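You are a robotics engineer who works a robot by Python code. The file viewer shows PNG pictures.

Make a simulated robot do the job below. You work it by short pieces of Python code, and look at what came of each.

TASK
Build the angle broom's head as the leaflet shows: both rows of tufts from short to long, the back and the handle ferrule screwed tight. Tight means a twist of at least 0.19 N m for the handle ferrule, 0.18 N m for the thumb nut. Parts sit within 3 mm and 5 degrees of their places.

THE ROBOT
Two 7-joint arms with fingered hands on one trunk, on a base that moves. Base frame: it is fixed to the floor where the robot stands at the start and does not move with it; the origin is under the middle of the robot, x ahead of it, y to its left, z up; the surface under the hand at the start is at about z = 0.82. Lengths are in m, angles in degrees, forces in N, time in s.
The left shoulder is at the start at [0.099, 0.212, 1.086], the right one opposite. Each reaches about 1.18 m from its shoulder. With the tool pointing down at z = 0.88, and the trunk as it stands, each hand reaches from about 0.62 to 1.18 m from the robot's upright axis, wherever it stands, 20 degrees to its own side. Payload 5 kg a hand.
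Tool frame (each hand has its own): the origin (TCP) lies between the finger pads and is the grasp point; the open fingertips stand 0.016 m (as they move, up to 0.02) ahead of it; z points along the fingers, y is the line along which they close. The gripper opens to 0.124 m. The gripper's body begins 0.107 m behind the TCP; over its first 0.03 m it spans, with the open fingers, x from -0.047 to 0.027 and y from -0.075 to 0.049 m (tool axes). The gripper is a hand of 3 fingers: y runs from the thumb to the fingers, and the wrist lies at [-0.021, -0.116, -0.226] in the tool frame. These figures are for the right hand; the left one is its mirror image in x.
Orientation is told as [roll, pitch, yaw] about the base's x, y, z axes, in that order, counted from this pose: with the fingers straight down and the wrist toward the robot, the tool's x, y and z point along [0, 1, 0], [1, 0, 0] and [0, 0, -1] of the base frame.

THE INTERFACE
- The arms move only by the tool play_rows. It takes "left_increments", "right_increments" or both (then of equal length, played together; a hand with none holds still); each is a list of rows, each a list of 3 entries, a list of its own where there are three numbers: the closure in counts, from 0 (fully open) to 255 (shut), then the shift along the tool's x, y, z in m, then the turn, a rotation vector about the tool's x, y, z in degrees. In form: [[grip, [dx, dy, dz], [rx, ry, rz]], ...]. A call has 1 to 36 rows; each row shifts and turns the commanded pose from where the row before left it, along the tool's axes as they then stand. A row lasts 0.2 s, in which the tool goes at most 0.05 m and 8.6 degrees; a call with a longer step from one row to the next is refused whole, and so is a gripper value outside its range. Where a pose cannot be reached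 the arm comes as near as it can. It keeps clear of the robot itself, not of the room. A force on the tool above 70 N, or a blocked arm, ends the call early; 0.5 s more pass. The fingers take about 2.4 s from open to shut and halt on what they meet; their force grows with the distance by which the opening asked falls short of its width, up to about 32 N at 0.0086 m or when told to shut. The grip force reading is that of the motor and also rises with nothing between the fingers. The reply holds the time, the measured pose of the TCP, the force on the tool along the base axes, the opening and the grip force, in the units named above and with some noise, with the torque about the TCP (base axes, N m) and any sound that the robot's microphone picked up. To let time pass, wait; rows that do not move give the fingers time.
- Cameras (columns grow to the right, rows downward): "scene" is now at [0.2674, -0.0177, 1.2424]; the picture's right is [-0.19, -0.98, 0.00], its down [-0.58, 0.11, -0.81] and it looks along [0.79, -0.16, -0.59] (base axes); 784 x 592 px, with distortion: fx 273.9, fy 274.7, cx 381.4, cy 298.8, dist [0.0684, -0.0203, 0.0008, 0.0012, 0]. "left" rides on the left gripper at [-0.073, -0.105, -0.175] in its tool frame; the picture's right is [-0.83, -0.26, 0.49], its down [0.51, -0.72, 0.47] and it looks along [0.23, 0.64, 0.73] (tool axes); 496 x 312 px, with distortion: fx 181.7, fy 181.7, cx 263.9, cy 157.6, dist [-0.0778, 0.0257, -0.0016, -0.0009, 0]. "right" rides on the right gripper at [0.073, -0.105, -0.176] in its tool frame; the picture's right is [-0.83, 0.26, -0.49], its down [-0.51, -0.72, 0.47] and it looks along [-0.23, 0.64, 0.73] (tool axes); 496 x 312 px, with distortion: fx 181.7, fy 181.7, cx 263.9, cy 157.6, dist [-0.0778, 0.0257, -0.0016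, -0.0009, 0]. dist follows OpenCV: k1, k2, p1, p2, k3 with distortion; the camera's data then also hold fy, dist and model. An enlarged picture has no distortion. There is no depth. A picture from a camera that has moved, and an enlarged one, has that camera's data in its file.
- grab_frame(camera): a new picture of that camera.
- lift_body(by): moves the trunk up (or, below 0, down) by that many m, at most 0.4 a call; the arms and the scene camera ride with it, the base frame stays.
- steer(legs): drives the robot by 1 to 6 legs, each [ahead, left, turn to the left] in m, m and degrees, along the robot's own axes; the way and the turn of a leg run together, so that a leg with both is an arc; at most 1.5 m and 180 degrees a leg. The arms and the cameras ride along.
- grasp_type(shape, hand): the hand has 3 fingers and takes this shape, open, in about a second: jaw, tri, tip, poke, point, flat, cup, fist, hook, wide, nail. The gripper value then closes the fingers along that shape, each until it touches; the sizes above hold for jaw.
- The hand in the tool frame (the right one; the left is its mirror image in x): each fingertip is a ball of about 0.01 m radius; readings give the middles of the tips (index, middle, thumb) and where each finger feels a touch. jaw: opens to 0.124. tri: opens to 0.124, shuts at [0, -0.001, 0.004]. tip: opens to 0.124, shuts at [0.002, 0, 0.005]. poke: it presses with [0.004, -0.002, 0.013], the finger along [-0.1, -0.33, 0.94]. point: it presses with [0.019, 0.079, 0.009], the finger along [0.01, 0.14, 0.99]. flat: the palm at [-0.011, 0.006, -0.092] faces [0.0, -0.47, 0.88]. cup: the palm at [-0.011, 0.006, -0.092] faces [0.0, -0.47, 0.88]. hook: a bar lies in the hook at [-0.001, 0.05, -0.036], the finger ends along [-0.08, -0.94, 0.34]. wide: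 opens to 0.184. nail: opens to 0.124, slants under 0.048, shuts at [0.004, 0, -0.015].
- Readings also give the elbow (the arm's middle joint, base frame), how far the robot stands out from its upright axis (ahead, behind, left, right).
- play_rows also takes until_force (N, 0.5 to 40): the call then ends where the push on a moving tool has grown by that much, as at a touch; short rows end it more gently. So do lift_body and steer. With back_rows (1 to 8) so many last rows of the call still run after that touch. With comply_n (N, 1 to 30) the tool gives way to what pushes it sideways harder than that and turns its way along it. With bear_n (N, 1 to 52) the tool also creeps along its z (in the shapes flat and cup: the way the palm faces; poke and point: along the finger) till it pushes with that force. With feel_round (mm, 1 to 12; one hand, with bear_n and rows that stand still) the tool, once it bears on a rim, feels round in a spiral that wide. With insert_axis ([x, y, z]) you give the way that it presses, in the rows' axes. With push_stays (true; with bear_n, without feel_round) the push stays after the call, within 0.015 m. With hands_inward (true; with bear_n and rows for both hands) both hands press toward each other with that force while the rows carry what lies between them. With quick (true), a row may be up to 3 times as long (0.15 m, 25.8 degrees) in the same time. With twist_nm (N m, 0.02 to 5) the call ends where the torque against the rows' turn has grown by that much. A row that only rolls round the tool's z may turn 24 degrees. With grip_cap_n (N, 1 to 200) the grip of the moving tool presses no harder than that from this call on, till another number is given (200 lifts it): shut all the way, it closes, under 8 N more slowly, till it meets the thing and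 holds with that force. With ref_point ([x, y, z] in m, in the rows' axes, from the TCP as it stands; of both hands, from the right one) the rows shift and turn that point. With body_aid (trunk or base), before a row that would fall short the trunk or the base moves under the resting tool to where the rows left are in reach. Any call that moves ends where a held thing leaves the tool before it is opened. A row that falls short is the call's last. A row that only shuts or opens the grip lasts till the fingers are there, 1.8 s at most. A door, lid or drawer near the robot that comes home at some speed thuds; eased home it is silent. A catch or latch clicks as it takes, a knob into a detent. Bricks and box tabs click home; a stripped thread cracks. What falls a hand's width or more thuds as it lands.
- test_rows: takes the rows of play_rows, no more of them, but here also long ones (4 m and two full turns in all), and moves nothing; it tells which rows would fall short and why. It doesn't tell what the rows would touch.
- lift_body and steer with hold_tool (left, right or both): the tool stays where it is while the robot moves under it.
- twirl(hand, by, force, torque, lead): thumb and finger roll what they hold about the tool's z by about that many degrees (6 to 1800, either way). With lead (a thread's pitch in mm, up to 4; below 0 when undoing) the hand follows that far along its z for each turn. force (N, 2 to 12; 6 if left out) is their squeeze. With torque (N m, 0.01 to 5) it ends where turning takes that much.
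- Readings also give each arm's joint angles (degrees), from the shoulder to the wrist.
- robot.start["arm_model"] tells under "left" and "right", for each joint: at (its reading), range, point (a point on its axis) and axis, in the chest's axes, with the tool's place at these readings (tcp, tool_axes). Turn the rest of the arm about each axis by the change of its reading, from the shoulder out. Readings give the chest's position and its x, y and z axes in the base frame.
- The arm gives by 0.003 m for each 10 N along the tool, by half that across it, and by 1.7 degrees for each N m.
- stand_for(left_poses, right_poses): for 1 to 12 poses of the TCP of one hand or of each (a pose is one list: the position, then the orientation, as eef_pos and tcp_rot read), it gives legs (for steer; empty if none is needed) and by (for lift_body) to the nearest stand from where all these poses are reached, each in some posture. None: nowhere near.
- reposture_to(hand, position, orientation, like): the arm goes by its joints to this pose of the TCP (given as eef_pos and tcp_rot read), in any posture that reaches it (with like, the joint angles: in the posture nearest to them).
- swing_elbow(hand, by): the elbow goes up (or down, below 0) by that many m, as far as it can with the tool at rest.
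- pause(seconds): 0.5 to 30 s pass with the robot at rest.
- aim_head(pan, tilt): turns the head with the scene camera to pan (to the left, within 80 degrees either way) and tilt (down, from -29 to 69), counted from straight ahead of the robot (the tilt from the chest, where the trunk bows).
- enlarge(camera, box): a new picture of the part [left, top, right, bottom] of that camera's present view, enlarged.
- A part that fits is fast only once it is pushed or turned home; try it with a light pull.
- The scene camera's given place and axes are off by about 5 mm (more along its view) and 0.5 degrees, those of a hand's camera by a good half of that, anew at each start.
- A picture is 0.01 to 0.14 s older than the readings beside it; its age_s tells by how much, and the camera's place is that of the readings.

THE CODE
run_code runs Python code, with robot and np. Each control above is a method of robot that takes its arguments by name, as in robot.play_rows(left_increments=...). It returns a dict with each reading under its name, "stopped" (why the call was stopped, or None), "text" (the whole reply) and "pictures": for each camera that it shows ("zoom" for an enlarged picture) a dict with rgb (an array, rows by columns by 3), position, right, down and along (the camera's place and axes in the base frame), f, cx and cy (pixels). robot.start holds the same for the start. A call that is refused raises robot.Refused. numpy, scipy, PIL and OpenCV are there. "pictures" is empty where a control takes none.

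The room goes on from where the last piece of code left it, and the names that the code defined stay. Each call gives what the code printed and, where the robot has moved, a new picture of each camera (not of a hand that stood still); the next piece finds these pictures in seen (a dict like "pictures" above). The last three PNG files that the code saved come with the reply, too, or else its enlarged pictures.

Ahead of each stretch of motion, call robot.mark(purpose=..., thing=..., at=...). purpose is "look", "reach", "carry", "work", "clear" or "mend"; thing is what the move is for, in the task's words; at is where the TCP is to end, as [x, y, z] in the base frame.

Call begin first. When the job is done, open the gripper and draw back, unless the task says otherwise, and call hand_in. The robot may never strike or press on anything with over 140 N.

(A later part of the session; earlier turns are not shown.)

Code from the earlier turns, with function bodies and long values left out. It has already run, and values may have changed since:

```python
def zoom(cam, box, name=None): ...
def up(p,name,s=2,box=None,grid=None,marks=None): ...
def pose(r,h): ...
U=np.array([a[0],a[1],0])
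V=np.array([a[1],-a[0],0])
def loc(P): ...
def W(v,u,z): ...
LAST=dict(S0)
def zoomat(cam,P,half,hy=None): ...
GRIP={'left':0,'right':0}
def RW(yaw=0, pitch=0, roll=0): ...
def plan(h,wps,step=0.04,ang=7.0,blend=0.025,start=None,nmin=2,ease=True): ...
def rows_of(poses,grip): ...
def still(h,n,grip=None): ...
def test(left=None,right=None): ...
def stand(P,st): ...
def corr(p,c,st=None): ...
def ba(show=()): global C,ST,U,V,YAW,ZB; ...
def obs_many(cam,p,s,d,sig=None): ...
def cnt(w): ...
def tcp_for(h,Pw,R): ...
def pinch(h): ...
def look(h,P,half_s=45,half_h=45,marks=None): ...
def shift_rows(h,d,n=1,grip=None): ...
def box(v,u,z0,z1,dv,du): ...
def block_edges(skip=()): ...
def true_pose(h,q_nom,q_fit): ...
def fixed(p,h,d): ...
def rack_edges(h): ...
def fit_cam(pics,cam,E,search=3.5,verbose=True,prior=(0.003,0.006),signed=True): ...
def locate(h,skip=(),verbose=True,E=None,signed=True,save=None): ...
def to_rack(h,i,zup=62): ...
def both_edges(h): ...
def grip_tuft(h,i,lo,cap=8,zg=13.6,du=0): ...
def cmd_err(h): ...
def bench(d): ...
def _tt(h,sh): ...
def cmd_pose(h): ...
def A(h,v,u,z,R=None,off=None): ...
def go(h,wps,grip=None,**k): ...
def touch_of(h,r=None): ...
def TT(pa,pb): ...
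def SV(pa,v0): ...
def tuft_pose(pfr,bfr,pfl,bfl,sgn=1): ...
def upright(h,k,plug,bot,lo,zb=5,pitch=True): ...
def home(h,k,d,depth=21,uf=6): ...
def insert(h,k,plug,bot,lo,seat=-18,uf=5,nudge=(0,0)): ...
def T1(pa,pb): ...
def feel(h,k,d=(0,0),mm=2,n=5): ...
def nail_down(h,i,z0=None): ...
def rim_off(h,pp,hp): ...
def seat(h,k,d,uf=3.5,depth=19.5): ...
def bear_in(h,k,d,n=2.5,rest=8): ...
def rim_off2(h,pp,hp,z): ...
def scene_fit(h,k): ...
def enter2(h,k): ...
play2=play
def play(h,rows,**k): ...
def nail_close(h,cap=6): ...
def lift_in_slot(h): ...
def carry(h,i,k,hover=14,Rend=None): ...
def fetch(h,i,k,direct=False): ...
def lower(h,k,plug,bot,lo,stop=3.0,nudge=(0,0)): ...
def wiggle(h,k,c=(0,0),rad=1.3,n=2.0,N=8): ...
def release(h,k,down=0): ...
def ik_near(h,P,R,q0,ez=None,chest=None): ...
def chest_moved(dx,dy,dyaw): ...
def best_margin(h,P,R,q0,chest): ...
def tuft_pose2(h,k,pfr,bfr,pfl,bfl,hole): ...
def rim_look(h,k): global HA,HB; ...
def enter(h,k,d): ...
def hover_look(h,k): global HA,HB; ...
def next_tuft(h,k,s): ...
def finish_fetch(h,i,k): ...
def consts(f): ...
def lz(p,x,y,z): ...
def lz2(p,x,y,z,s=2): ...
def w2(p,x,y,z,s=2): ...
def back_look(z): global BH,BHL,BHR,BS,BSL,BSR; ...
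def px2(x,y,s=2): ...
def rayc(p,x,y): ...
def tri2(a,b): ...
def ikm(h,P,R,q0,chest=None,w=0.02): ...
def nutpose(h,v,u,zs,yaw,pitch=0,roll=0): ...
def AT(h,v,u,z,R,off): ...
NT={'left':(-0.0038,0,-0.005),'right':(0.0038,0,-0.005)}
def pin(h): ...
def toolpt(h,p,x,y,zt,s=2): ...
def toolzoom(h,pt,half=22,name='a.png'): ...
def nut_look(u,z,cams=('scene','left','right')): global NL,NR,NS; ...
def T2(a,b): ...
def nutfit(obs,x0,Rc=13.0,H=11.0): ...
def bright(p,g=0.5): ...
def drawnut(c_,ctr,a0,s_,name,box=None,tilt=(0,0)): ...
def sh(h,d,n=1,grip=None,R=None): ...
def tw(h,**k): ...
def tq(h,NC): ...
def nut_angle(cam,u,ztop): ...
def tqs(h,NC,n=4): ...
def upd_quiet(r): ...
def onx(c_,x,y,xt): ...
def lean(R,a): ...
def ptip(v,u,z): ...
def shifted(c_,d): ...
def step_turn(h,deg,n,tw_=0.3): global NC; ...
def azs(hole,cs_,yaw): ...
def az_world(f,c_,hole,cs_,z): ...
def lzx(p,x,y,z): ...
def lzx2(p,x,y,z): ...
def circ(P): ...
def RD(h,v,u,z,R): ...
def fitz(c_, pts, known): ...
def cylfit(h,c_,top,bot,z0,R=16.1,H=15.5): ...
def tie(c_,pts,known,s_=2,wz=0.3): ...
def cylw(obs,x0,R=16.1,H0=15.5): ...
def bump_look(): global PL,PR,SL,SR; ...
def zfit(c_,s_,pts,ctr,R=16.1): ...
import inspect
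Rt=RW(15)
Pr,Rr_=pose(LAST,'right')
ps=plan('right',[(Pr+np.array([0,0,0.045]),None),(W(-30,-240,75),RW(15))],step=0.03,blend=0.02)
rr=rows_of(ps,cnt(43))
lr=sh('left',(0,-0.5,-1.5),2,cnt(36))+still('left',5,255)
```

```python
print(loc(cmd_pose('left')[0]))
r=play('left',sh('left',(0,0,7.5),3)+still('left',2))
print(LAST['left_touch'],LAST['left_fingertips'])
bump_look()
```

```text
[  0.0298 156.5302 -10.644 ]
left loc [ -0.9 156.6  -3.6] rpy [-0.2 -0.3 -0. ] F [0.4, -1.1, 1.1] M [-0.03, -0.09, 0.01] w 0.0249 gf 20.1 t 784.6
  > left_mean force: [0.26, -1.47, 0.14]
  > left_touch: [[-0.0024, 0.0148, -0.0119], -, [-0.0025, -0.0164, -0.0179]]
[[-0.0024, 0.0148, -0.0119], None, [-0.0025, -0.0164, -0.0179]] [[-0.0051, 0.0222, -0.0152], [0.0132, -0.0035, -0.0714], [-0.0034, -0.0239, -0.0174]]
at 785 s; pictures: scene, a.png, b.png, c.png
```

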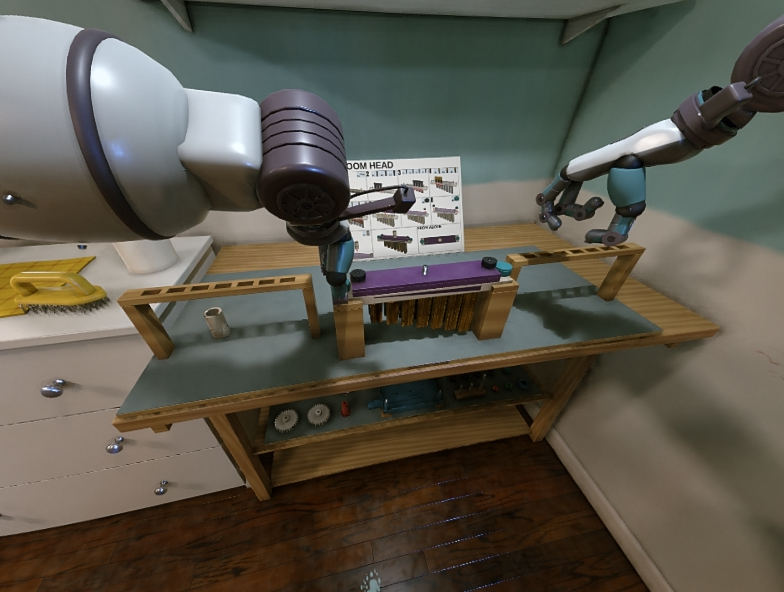

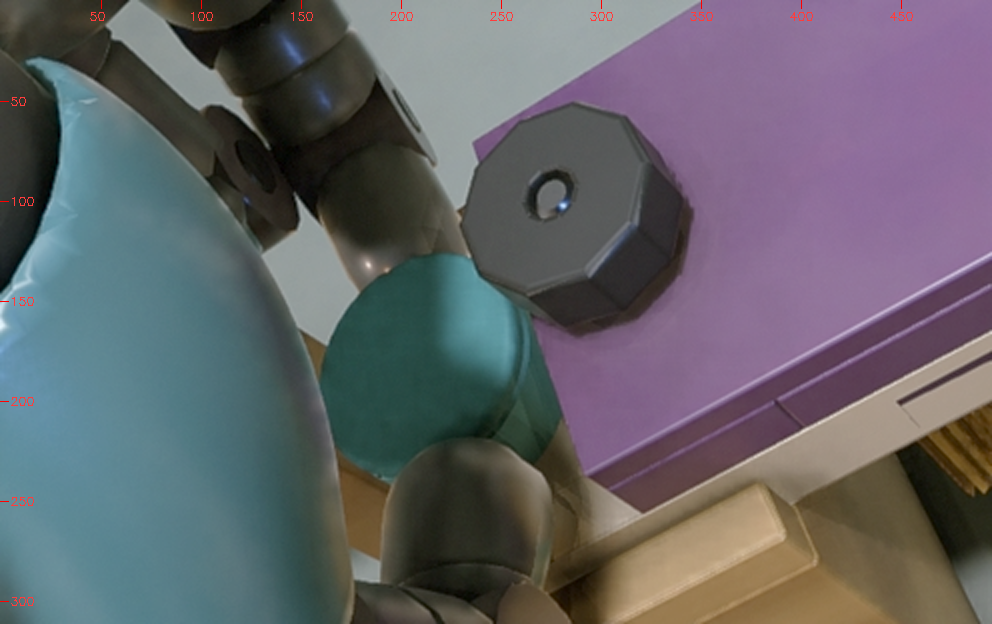

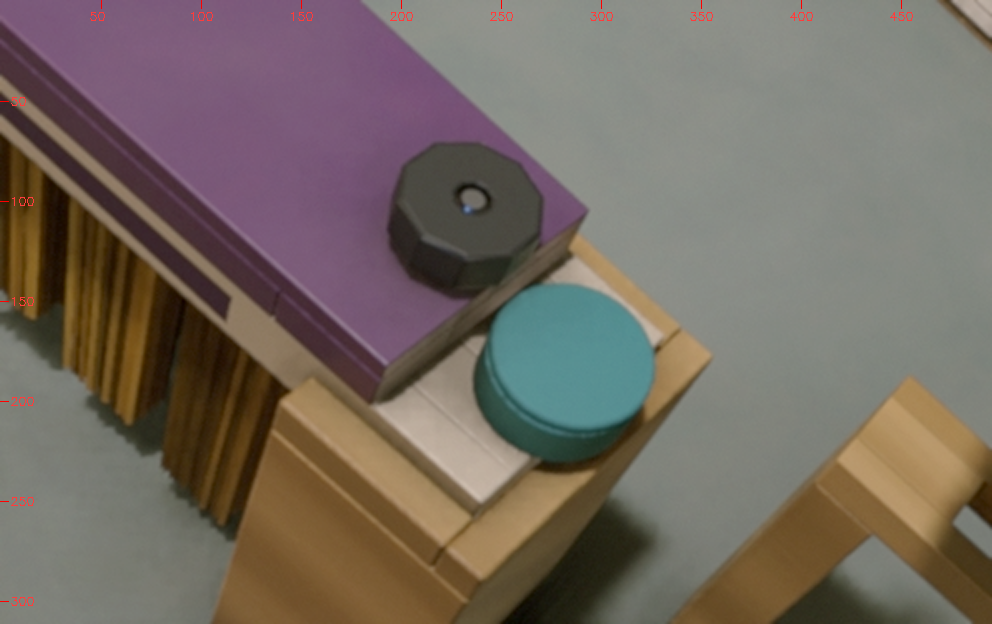

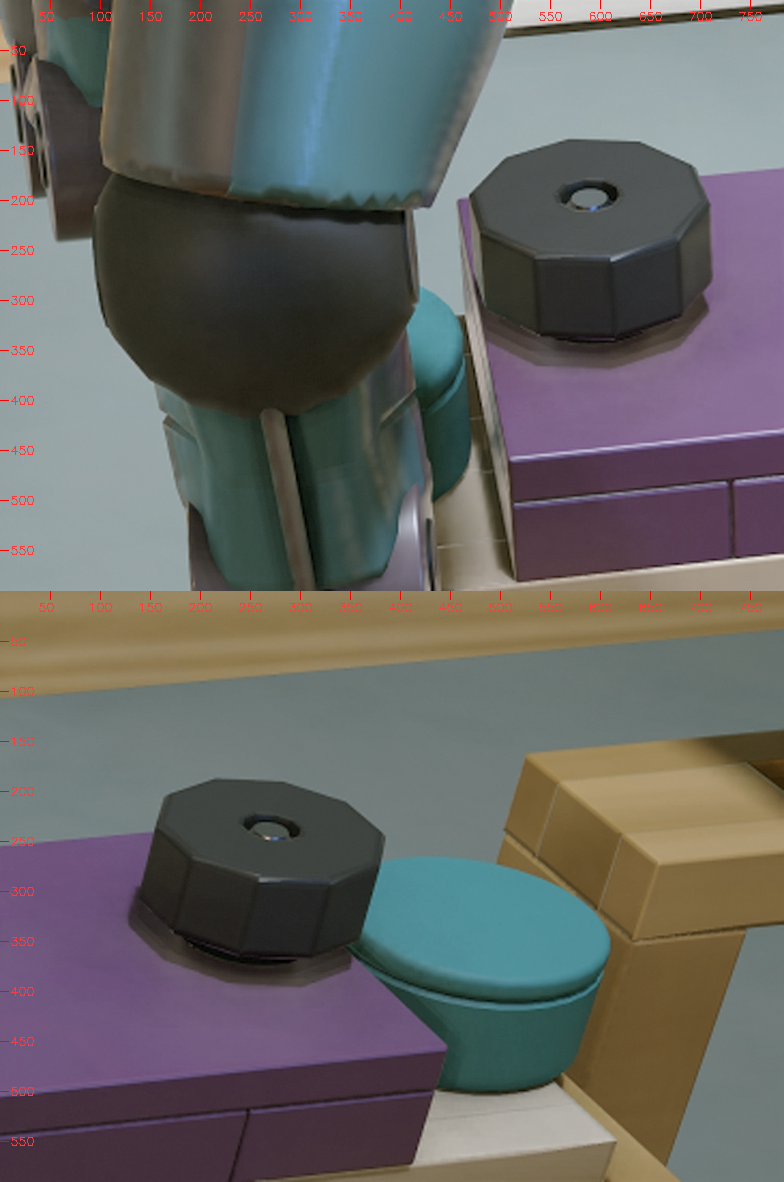

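```python
r=play('left',sh('left',(0,0,3.2),2)+still('left',2))
print(LAST['left_touch'],LAST['left_fingertips'])
SL=zoomat('scene',W(0,143,20),24); up(bright(SL,0.7),'a.png',1,grid=50)
SF=zoomat('scene',W(87,409,-105),60); up(bright(SF,0.7),'b.png',1,grid=50)
SG=zoomat('scene',W(320,0,-20),190); up(SG,'c.png',2)
```

```text
left loc [  0.3 156.9  -0.3] rpy [-0.1 -0.2 -0. ] F [-0.9, -0.6, 0.9] M [-0.03, -0.07, -0.02] w 0.0241 gf 19.5 t 786.1
  > left_mean force: [-0.37, -0.54, 0.19]
  > left_touch: [[-0.0025, 0.0146, -0.0128], -, [-0.0026, -0.016, -0.0178]]
[[-0.0025, 0.0146, -0.0128], None, [-0.0026, -0.016, -0.0178]] [[-0.0043, 0.0213, -0.0138], [0.0132, -0.0035, -0.0714], [-0.0034, -0.0239, -0.0174]]
at 786 s; pictures: scene, left, a.png, b.png, c.png
```

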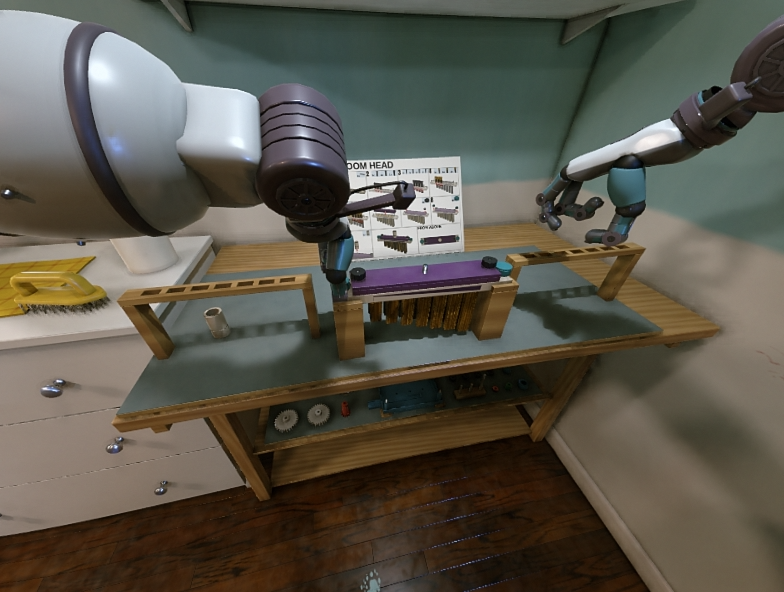

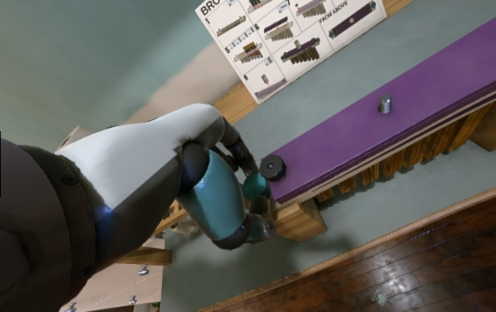

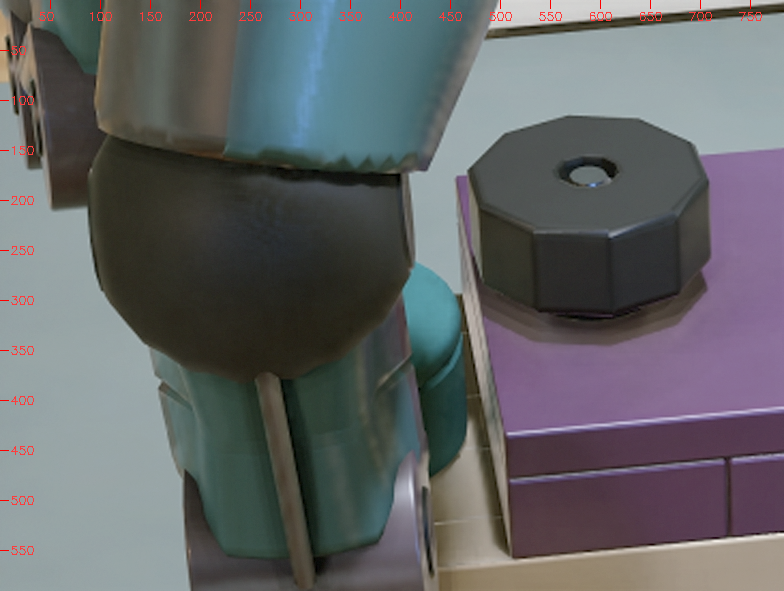

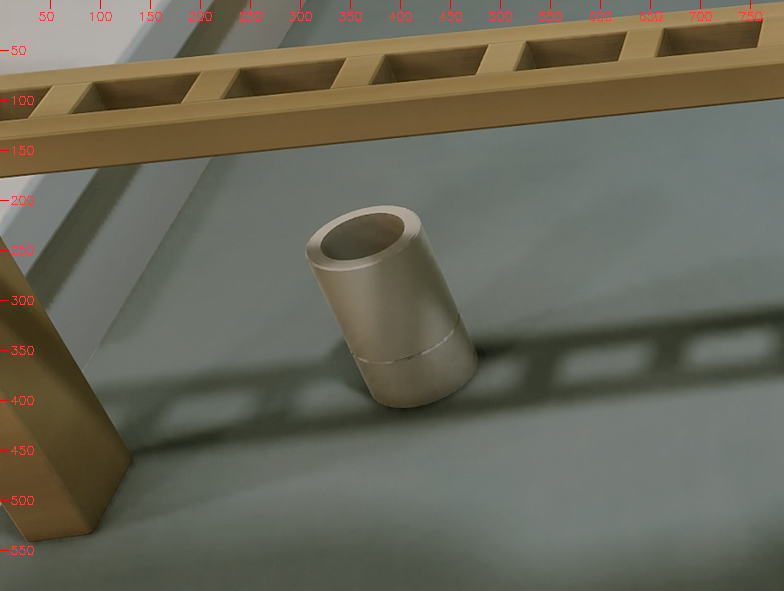

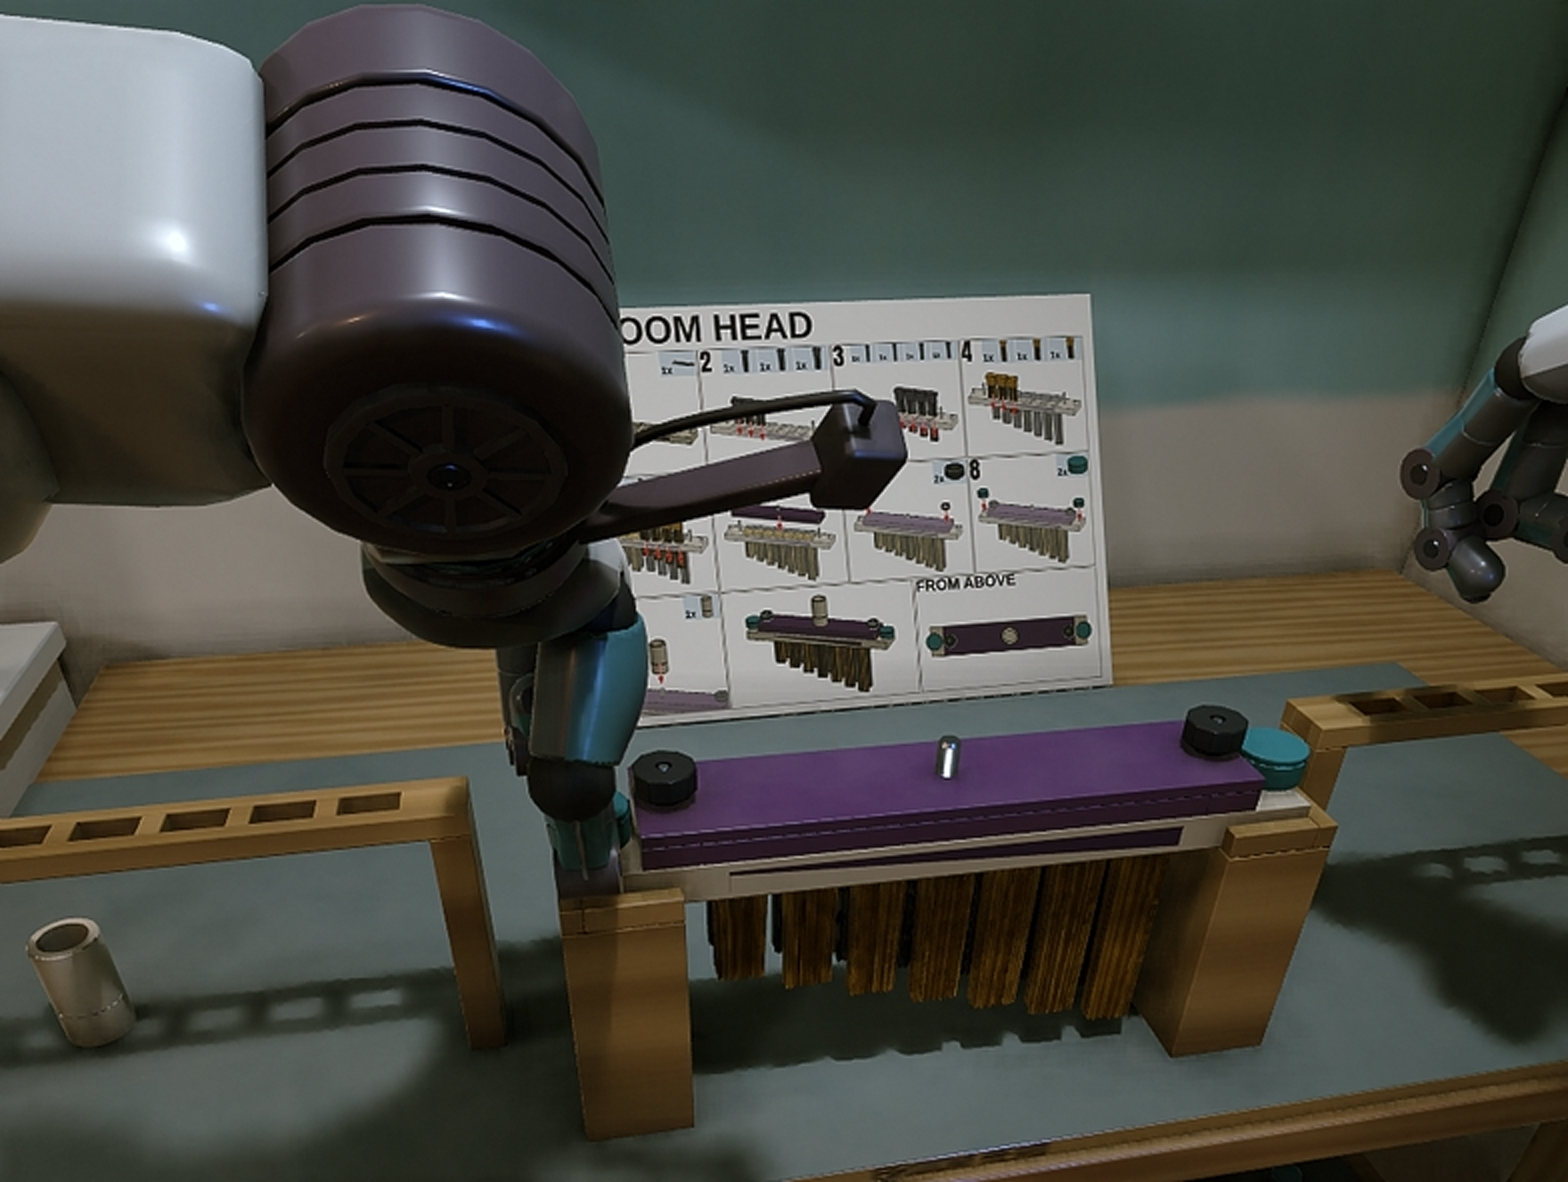

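```python
r=play('left',sh('left',(0,0,-4.2),3)+still('left',1))
robot.mark(purpose='clear',thing='left bumper',at=[float(x) for x in W(-0.5,156.5,-4)])
r=play('left',still('left',1,cnt(42)))
SL=zoomat('scene',W(0,143,20),24); up(bright(SL,0.7),'a.png',1,grid=50)
PL=zoomat('left',W(-3,140,18),60); up(bright(PL,0.7),'b.png',2,grid=50)
PL2=zoomat('left',W(380,0,-60),150); up(PL2,'c.png',3)
```

```text
left loc [  1.2 157.   -3.2] rpy [-0.2 -0.3 -0. ] F [-0.1, 1.5, -0.4] M [-0.05, -0.14, -0.01] w 0.0241 gf 20.5 t 787.0
  > left_touch: [[-0.003, 0.0152, -0.0118], -, [-0.0029, -0.0155, -0.0173]]
left loc [  1.2 156.6  -3.6] rpy [-0.1  0.   0.1] F [0.6, -0.3, 0.5] M [-0.01, -0.01, -0.01] w 0.0445 gf 0.0 t 788.7
  > left_mean force: [0.11, 0.8, 0.54]
  > left_touch: [[-0.0012, 0.0272, -0.0055], -, -]
at 789 s; pictures: scene, left, a.png, b.png, c.png
```

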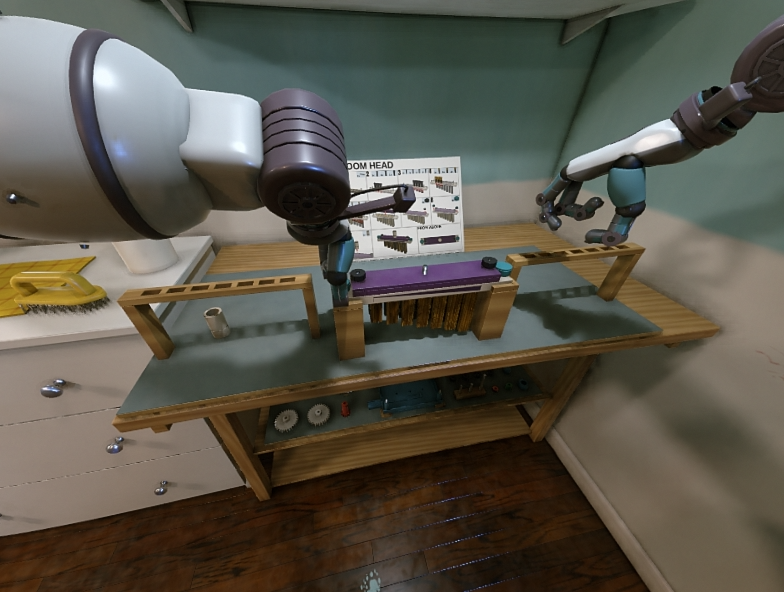

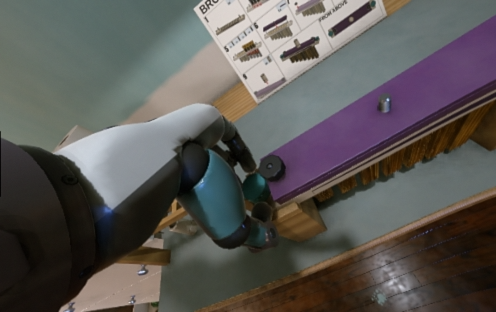

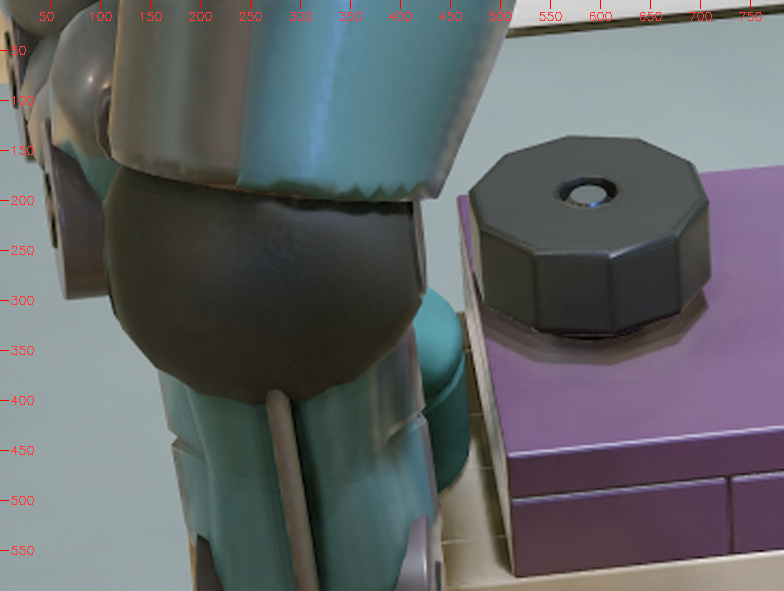

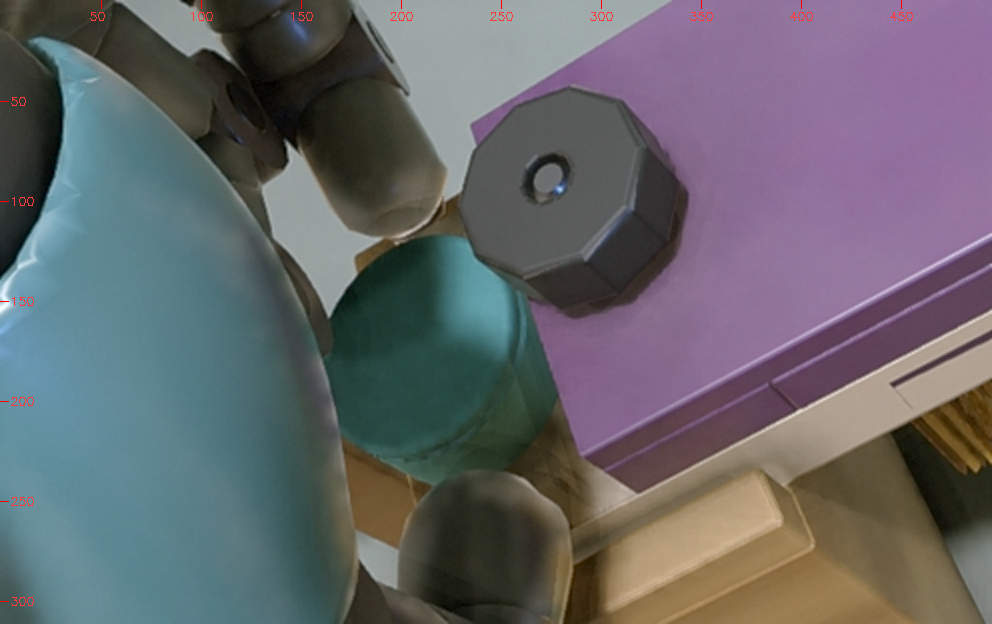

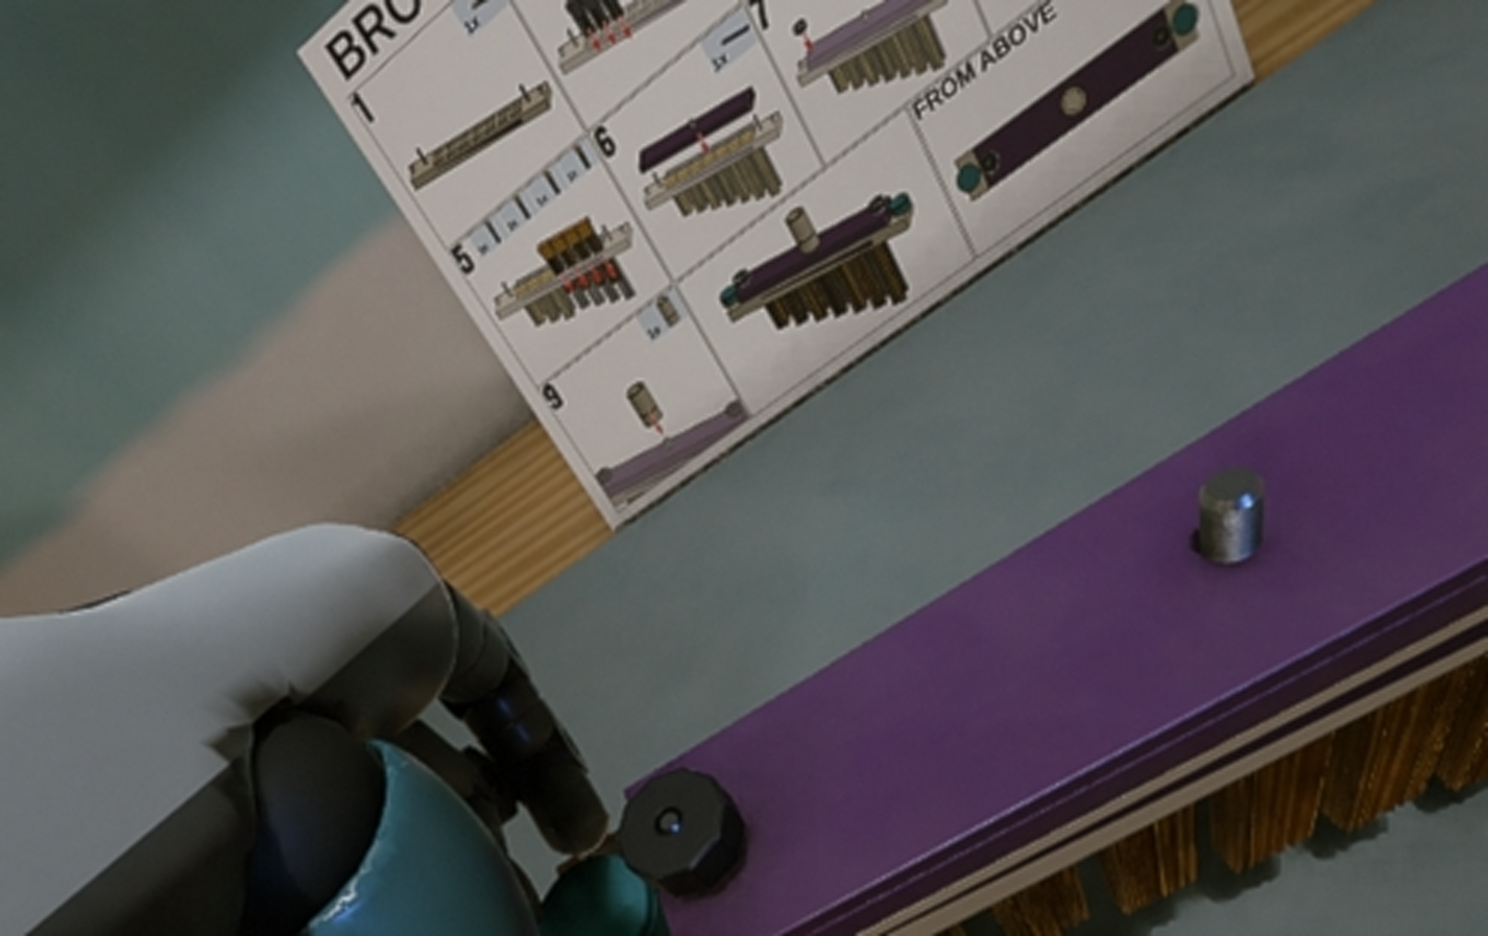

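```python
SF=zoomat('scene',W(87,409,-105),40); up(bright(SF,0.7),'a.png',2,grid=50)
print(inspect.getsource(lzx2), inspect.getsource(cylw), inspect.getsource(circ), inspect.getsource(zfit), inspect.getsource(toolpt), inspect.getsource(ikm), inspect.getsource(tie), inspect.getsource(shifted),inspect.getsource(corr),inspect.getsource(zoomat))
RF=lean(RW(-90),-10)
print('tool z in bench',[round(float(x),3) for x in (RF[:,2]@V,RF[:,2]@U,RF[2,2])],'tool x',[round(float(x),3) for x in (RF[:,0]@V,RF[:,0]@U,RF[2,0])])
Pl,Rl=pose(LAST,'left')
Ph=RD('left',105,410,-20,RF); Pg=RD('left',87,410,-92,RF)
ps=plan('left',[(Pl+np.array([0,0,0.06]),None),(RD('left',105,380,70,RF),RF),(Ph,RF),(Pg,RF)],step=0.045,ang=8,blend=0.03)
rr=rows_of(ps,cnt(46)); print(len(rr)); print(test(left=rr))
print(ikm('left',Pg,RF,LAST['left_joint angles']))
c=corr(seen['scene'],'scene') if False else None
```

```text
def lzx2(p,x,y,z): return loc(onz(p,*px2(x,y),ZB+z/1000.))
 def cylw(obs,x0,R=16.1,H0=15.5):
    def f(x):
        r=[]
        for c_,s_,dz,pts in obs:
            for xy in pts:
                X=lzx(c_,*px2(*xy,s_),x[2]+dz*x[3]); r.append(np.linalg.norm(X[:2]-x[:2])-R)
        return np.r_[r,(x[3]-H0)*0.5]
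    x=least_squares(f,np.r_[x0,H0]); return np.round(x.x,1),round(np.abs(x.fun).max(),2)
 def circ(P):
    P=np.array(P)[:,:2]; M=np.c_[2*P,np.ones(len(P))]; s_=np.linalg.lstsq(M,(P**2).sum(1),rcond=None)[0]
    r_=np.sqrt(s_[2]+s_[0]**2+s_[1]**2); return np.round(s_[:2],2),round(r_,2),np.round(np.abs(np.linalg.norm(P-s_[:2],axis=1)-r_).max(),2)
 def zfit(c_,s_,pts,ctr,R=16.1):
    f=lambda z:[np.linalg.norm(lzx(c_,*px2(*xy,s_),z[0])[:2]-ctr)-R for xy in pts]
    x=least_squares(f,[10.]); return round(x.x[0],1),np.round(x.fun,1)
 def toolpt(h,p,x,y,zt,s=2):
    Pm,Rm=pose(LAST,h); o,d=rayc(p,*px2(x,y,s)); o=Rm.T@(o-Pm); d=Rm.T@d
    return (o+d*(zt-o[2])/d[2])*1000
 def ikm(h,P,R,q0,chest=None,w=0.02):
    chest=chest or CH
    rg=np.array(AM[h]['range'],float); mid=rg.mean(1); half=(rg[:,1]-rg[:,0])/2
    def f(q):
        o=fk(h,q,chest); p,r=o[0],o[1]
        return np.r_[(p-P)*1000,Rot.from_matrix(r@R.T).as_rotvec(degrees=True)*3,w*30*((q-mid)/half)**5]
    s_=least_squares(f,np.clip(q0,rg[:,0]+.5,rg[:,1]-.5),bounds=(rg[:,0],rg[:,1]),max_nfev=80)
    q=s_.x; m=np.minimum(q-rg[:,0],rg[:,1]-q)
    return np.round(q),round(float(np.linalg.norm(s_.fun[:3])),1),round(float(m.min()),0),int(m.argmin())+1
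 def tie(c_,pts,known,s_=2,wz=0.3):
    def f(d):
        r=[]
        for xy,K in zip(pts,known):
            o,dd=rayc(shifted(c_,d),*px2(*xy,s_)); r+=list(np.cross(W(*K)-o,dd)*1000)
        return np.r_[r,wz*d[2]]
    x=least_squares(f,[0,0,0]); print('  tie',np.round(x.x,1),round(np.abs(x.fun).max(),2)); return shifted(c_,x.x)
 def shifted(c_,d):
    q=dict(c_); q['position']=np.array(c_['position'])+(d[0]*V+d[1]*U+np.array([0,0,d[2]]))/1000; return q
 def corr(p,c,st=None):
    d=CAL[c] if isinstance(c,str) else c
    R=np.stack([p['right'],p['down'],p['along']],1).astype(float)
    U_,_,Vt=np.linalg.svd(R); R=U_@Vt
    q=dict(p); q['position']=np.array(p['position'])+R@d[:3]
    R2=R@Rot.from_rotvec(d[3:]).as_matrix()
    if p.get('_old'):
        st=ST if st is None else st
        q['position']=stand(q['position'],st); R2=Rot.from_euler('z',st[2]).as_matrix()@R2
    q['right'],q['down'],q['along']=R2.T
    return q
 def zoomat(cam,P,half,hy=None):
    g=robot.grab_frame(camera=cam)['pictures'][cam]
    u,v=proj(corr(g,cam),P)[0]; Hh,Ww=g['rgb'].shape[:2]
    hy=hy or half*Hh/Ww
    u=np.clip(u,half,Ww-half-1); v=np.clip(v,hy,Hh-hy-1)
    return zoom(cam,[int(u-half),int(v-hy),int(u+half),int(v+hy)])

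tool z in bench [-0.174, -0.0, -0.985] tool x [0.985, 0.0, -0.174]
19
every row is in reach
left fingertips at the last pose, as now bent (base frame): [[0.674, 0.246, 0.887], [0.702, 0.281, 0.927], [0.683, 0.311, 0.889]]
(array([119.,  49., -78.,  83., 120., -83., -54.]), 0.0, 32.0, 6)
at 789 s; pictures: scene, a.png
```

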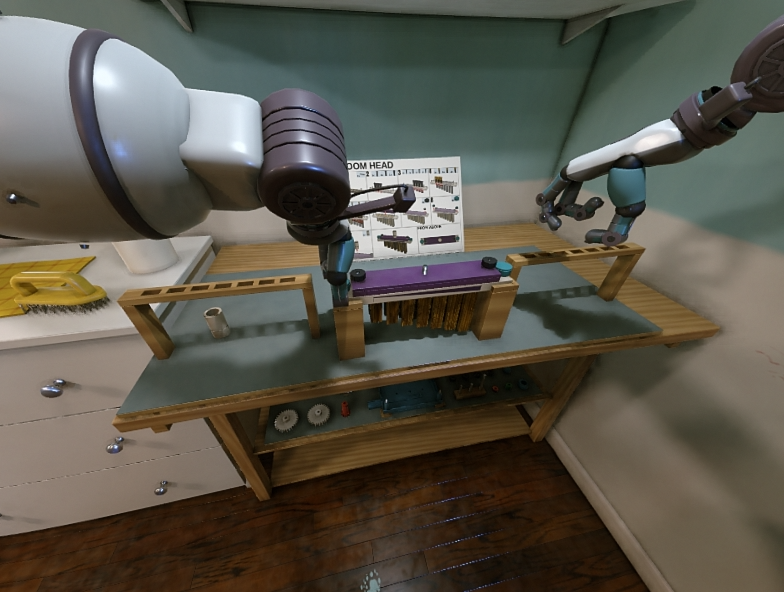

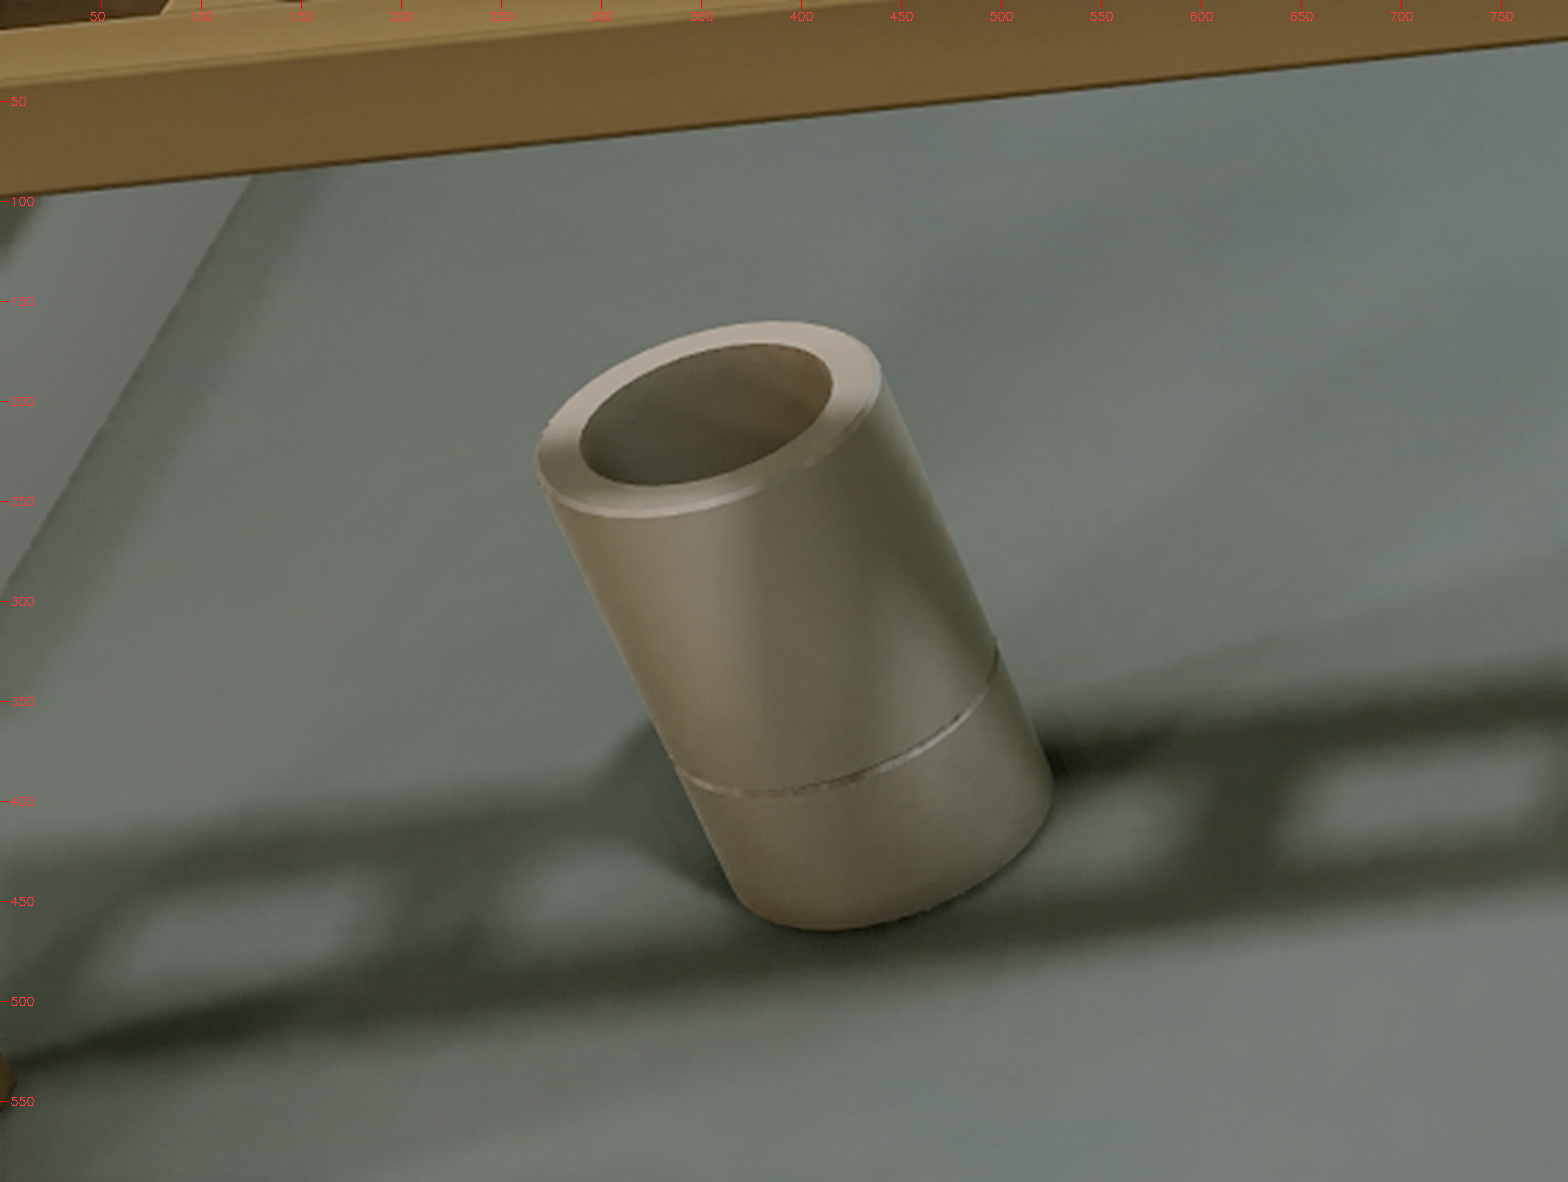

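```python
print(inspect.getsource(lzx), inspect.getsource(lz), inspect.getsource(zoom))
for f in (lzx,lz):
    b=[f(SF,*px2(*xy),-140) for xy in [(830,929),(930,909),(1020,848),(1052,795),(765,916)]]
    print('bottom',circ(b))
    for z in (-78,-81,-84):
        t=[f(SF,*px2(*xy),z) for xy in [(581,442),(650,486),(760,344),(832,385),(740,466),(670,362)]]
        print(z,'bore',circ(t))
sc=corr(robot.grab_frame(camera='scene')['pictures']['scene'],'scene')
print('pot',lzx(sc,150,274,-113),lzx(sc,176,266,-113))
```

```text
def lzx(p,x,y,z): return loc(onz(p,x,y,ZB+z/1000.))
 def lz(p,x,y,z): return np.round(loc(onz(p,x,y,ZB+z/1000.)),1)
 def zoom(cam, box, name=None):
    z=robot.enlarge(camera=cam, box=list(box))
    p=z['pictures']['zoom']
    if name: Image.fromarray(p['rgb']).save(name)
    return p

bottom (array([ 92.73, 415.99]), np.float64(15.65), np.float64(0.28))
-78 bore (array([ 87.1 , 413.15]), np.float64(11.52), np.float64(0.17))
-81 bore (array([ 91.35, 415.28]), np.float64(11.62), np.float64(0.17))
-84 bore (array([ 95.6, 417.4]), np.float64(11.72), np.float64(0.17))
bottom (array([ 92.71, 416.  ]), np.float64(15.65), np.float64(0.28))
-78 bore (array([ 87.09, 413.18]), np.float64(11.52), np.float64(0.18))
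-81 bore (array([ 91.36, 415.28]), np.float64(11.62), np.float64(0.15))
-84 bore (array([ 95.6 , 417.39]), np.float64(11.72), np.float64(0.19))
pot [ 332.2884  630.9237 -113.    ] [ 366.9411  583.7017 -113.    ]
at 789 s; pictures: none, as the robot has not moved
```

```python
SFc=corr(SF,'scene')
b=[lzx(SFc,*px2(*xy),-140) for xy in [(830,929),(930,909),(1020,848),(1052,795),(765,916)]]; print('bottom',circ(b))
for z in (-81,-82):
    t=[lzx(SFc,*px2(*xy),z) for xy in [(581,442),(650,486),(760,344),(832,385),(740,466),(670,362)]]; print(z,'bore',circ(t))
Pl,Rl=pose(LAST,'left')
Ph=RD('left',112,409,-35,RF)
ps=plan('left',[(Pl+np.array([0,0,0.07]),None),(RD('left',118,390,75,RF),RF),(Ph,RF)],step=0.045,ang=8,blend=[0.025,0.04])
rr=rows_of(ps,cnt(46)); print(len(rr)); print(test(left=rr))
for P_,R_ in ps: print(np.round(loc(P_+R_@np.array(NT['left']))), np.round(loc(P_+R_@np.array([-0.073,-0.105,-0.175]))))
```

```text
bottom (array([ 89.48, 409.95]), np.float64(15.64), np.float64(0.27))
-81 bore (array([ 88.  , 409.21]), np.float64(11.51), np.float64(0.19))
-82 bore (array([ 89.39, 409.91]), np.float64(11.54), np.float64(0.2))
18
every row is in reach
left fingertips at the last pose, as now bent (base frame): [[0.698, 0.242, 0.944], [0.726, 0.277, 0.984], [0.707, 0.307, 0.946]]
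[  1. 153.   1.] [-104.   84.  172.]
[  1. 153.  19.] [-104.   84.  189.]
[  3. 156.  61.] [-102.   86.  231.]
[ 10. 171.  71.] [-99. 112. 243.]
[ 17. 185.  72.] [-97. 142. 245.]
[ 26. 205.  72.] [-90. 179. 247.]
[ 36. 225.  73.] [-80. 217. 249.]
[ 46. 244.  73.] [-68. 254. 251.]
[ 56. 264.  73.] [-54. 291. 252.]
[ 65. 284.  73.] [-38. 327. 253.]
[ 75. 304.  74.] [-19. 362. 254.]
[ 85. 325.  74.] [  1. 396. 255.]
[ 95. 345.  74.] [ 24. 428. 255.]
[103. 360.  74.] [ 45. 454. 254.]
[108. 371.  72.] [ 65. 474. 252.]
[116. 393.  49.] [ 77. 498. 228.]
[114. 402.   7.] [ 76. 507. 187.]
[113. 407. -22.] [ 74. 512. 157.]
[112. 409. -35.] [ 73. 514. 144.]
at 789 s; pictures: scene
```

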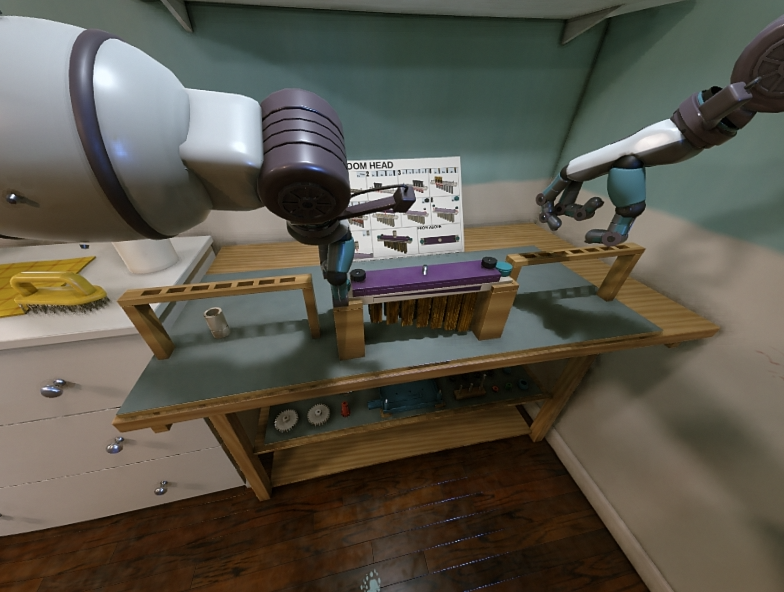

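```python
robot.mark(purpose='reach',thing='handle ferrule',at=[float(x) for x in RD('left',87.5,410,-105,RF)])
r=play('left',rr)
PF=zoomat('left',W(89,410,-95),45); up(bright(PF,0.7),'a.png',3,grid=50)
SF=zoomat('scene',W(95,409,-60),80); up(bright(SF,0.7),'b.png',2,grid=50)
print(NT, LAST['left_fingertips'])
```

```text
left loc [114.4 408.2 -37.8] rpy [ -9.7   0.1 -90.3] F [-0.5, -0.7, 0.3] M [0.02, -0.02, 0.0] w 0.0446 gf 0.0 t 793.6
{'left': (-0.0038, 0, -0.005), 'right': (0.0038, 0, -0.005)} [[-0.0031, 0.0315, -0.0145], [0.0128, -0.0048, -0.0571], [-0.0026, -0.0336, -0.0164]]
at 794 s; pictures: scene, left, a.png, b.png
```

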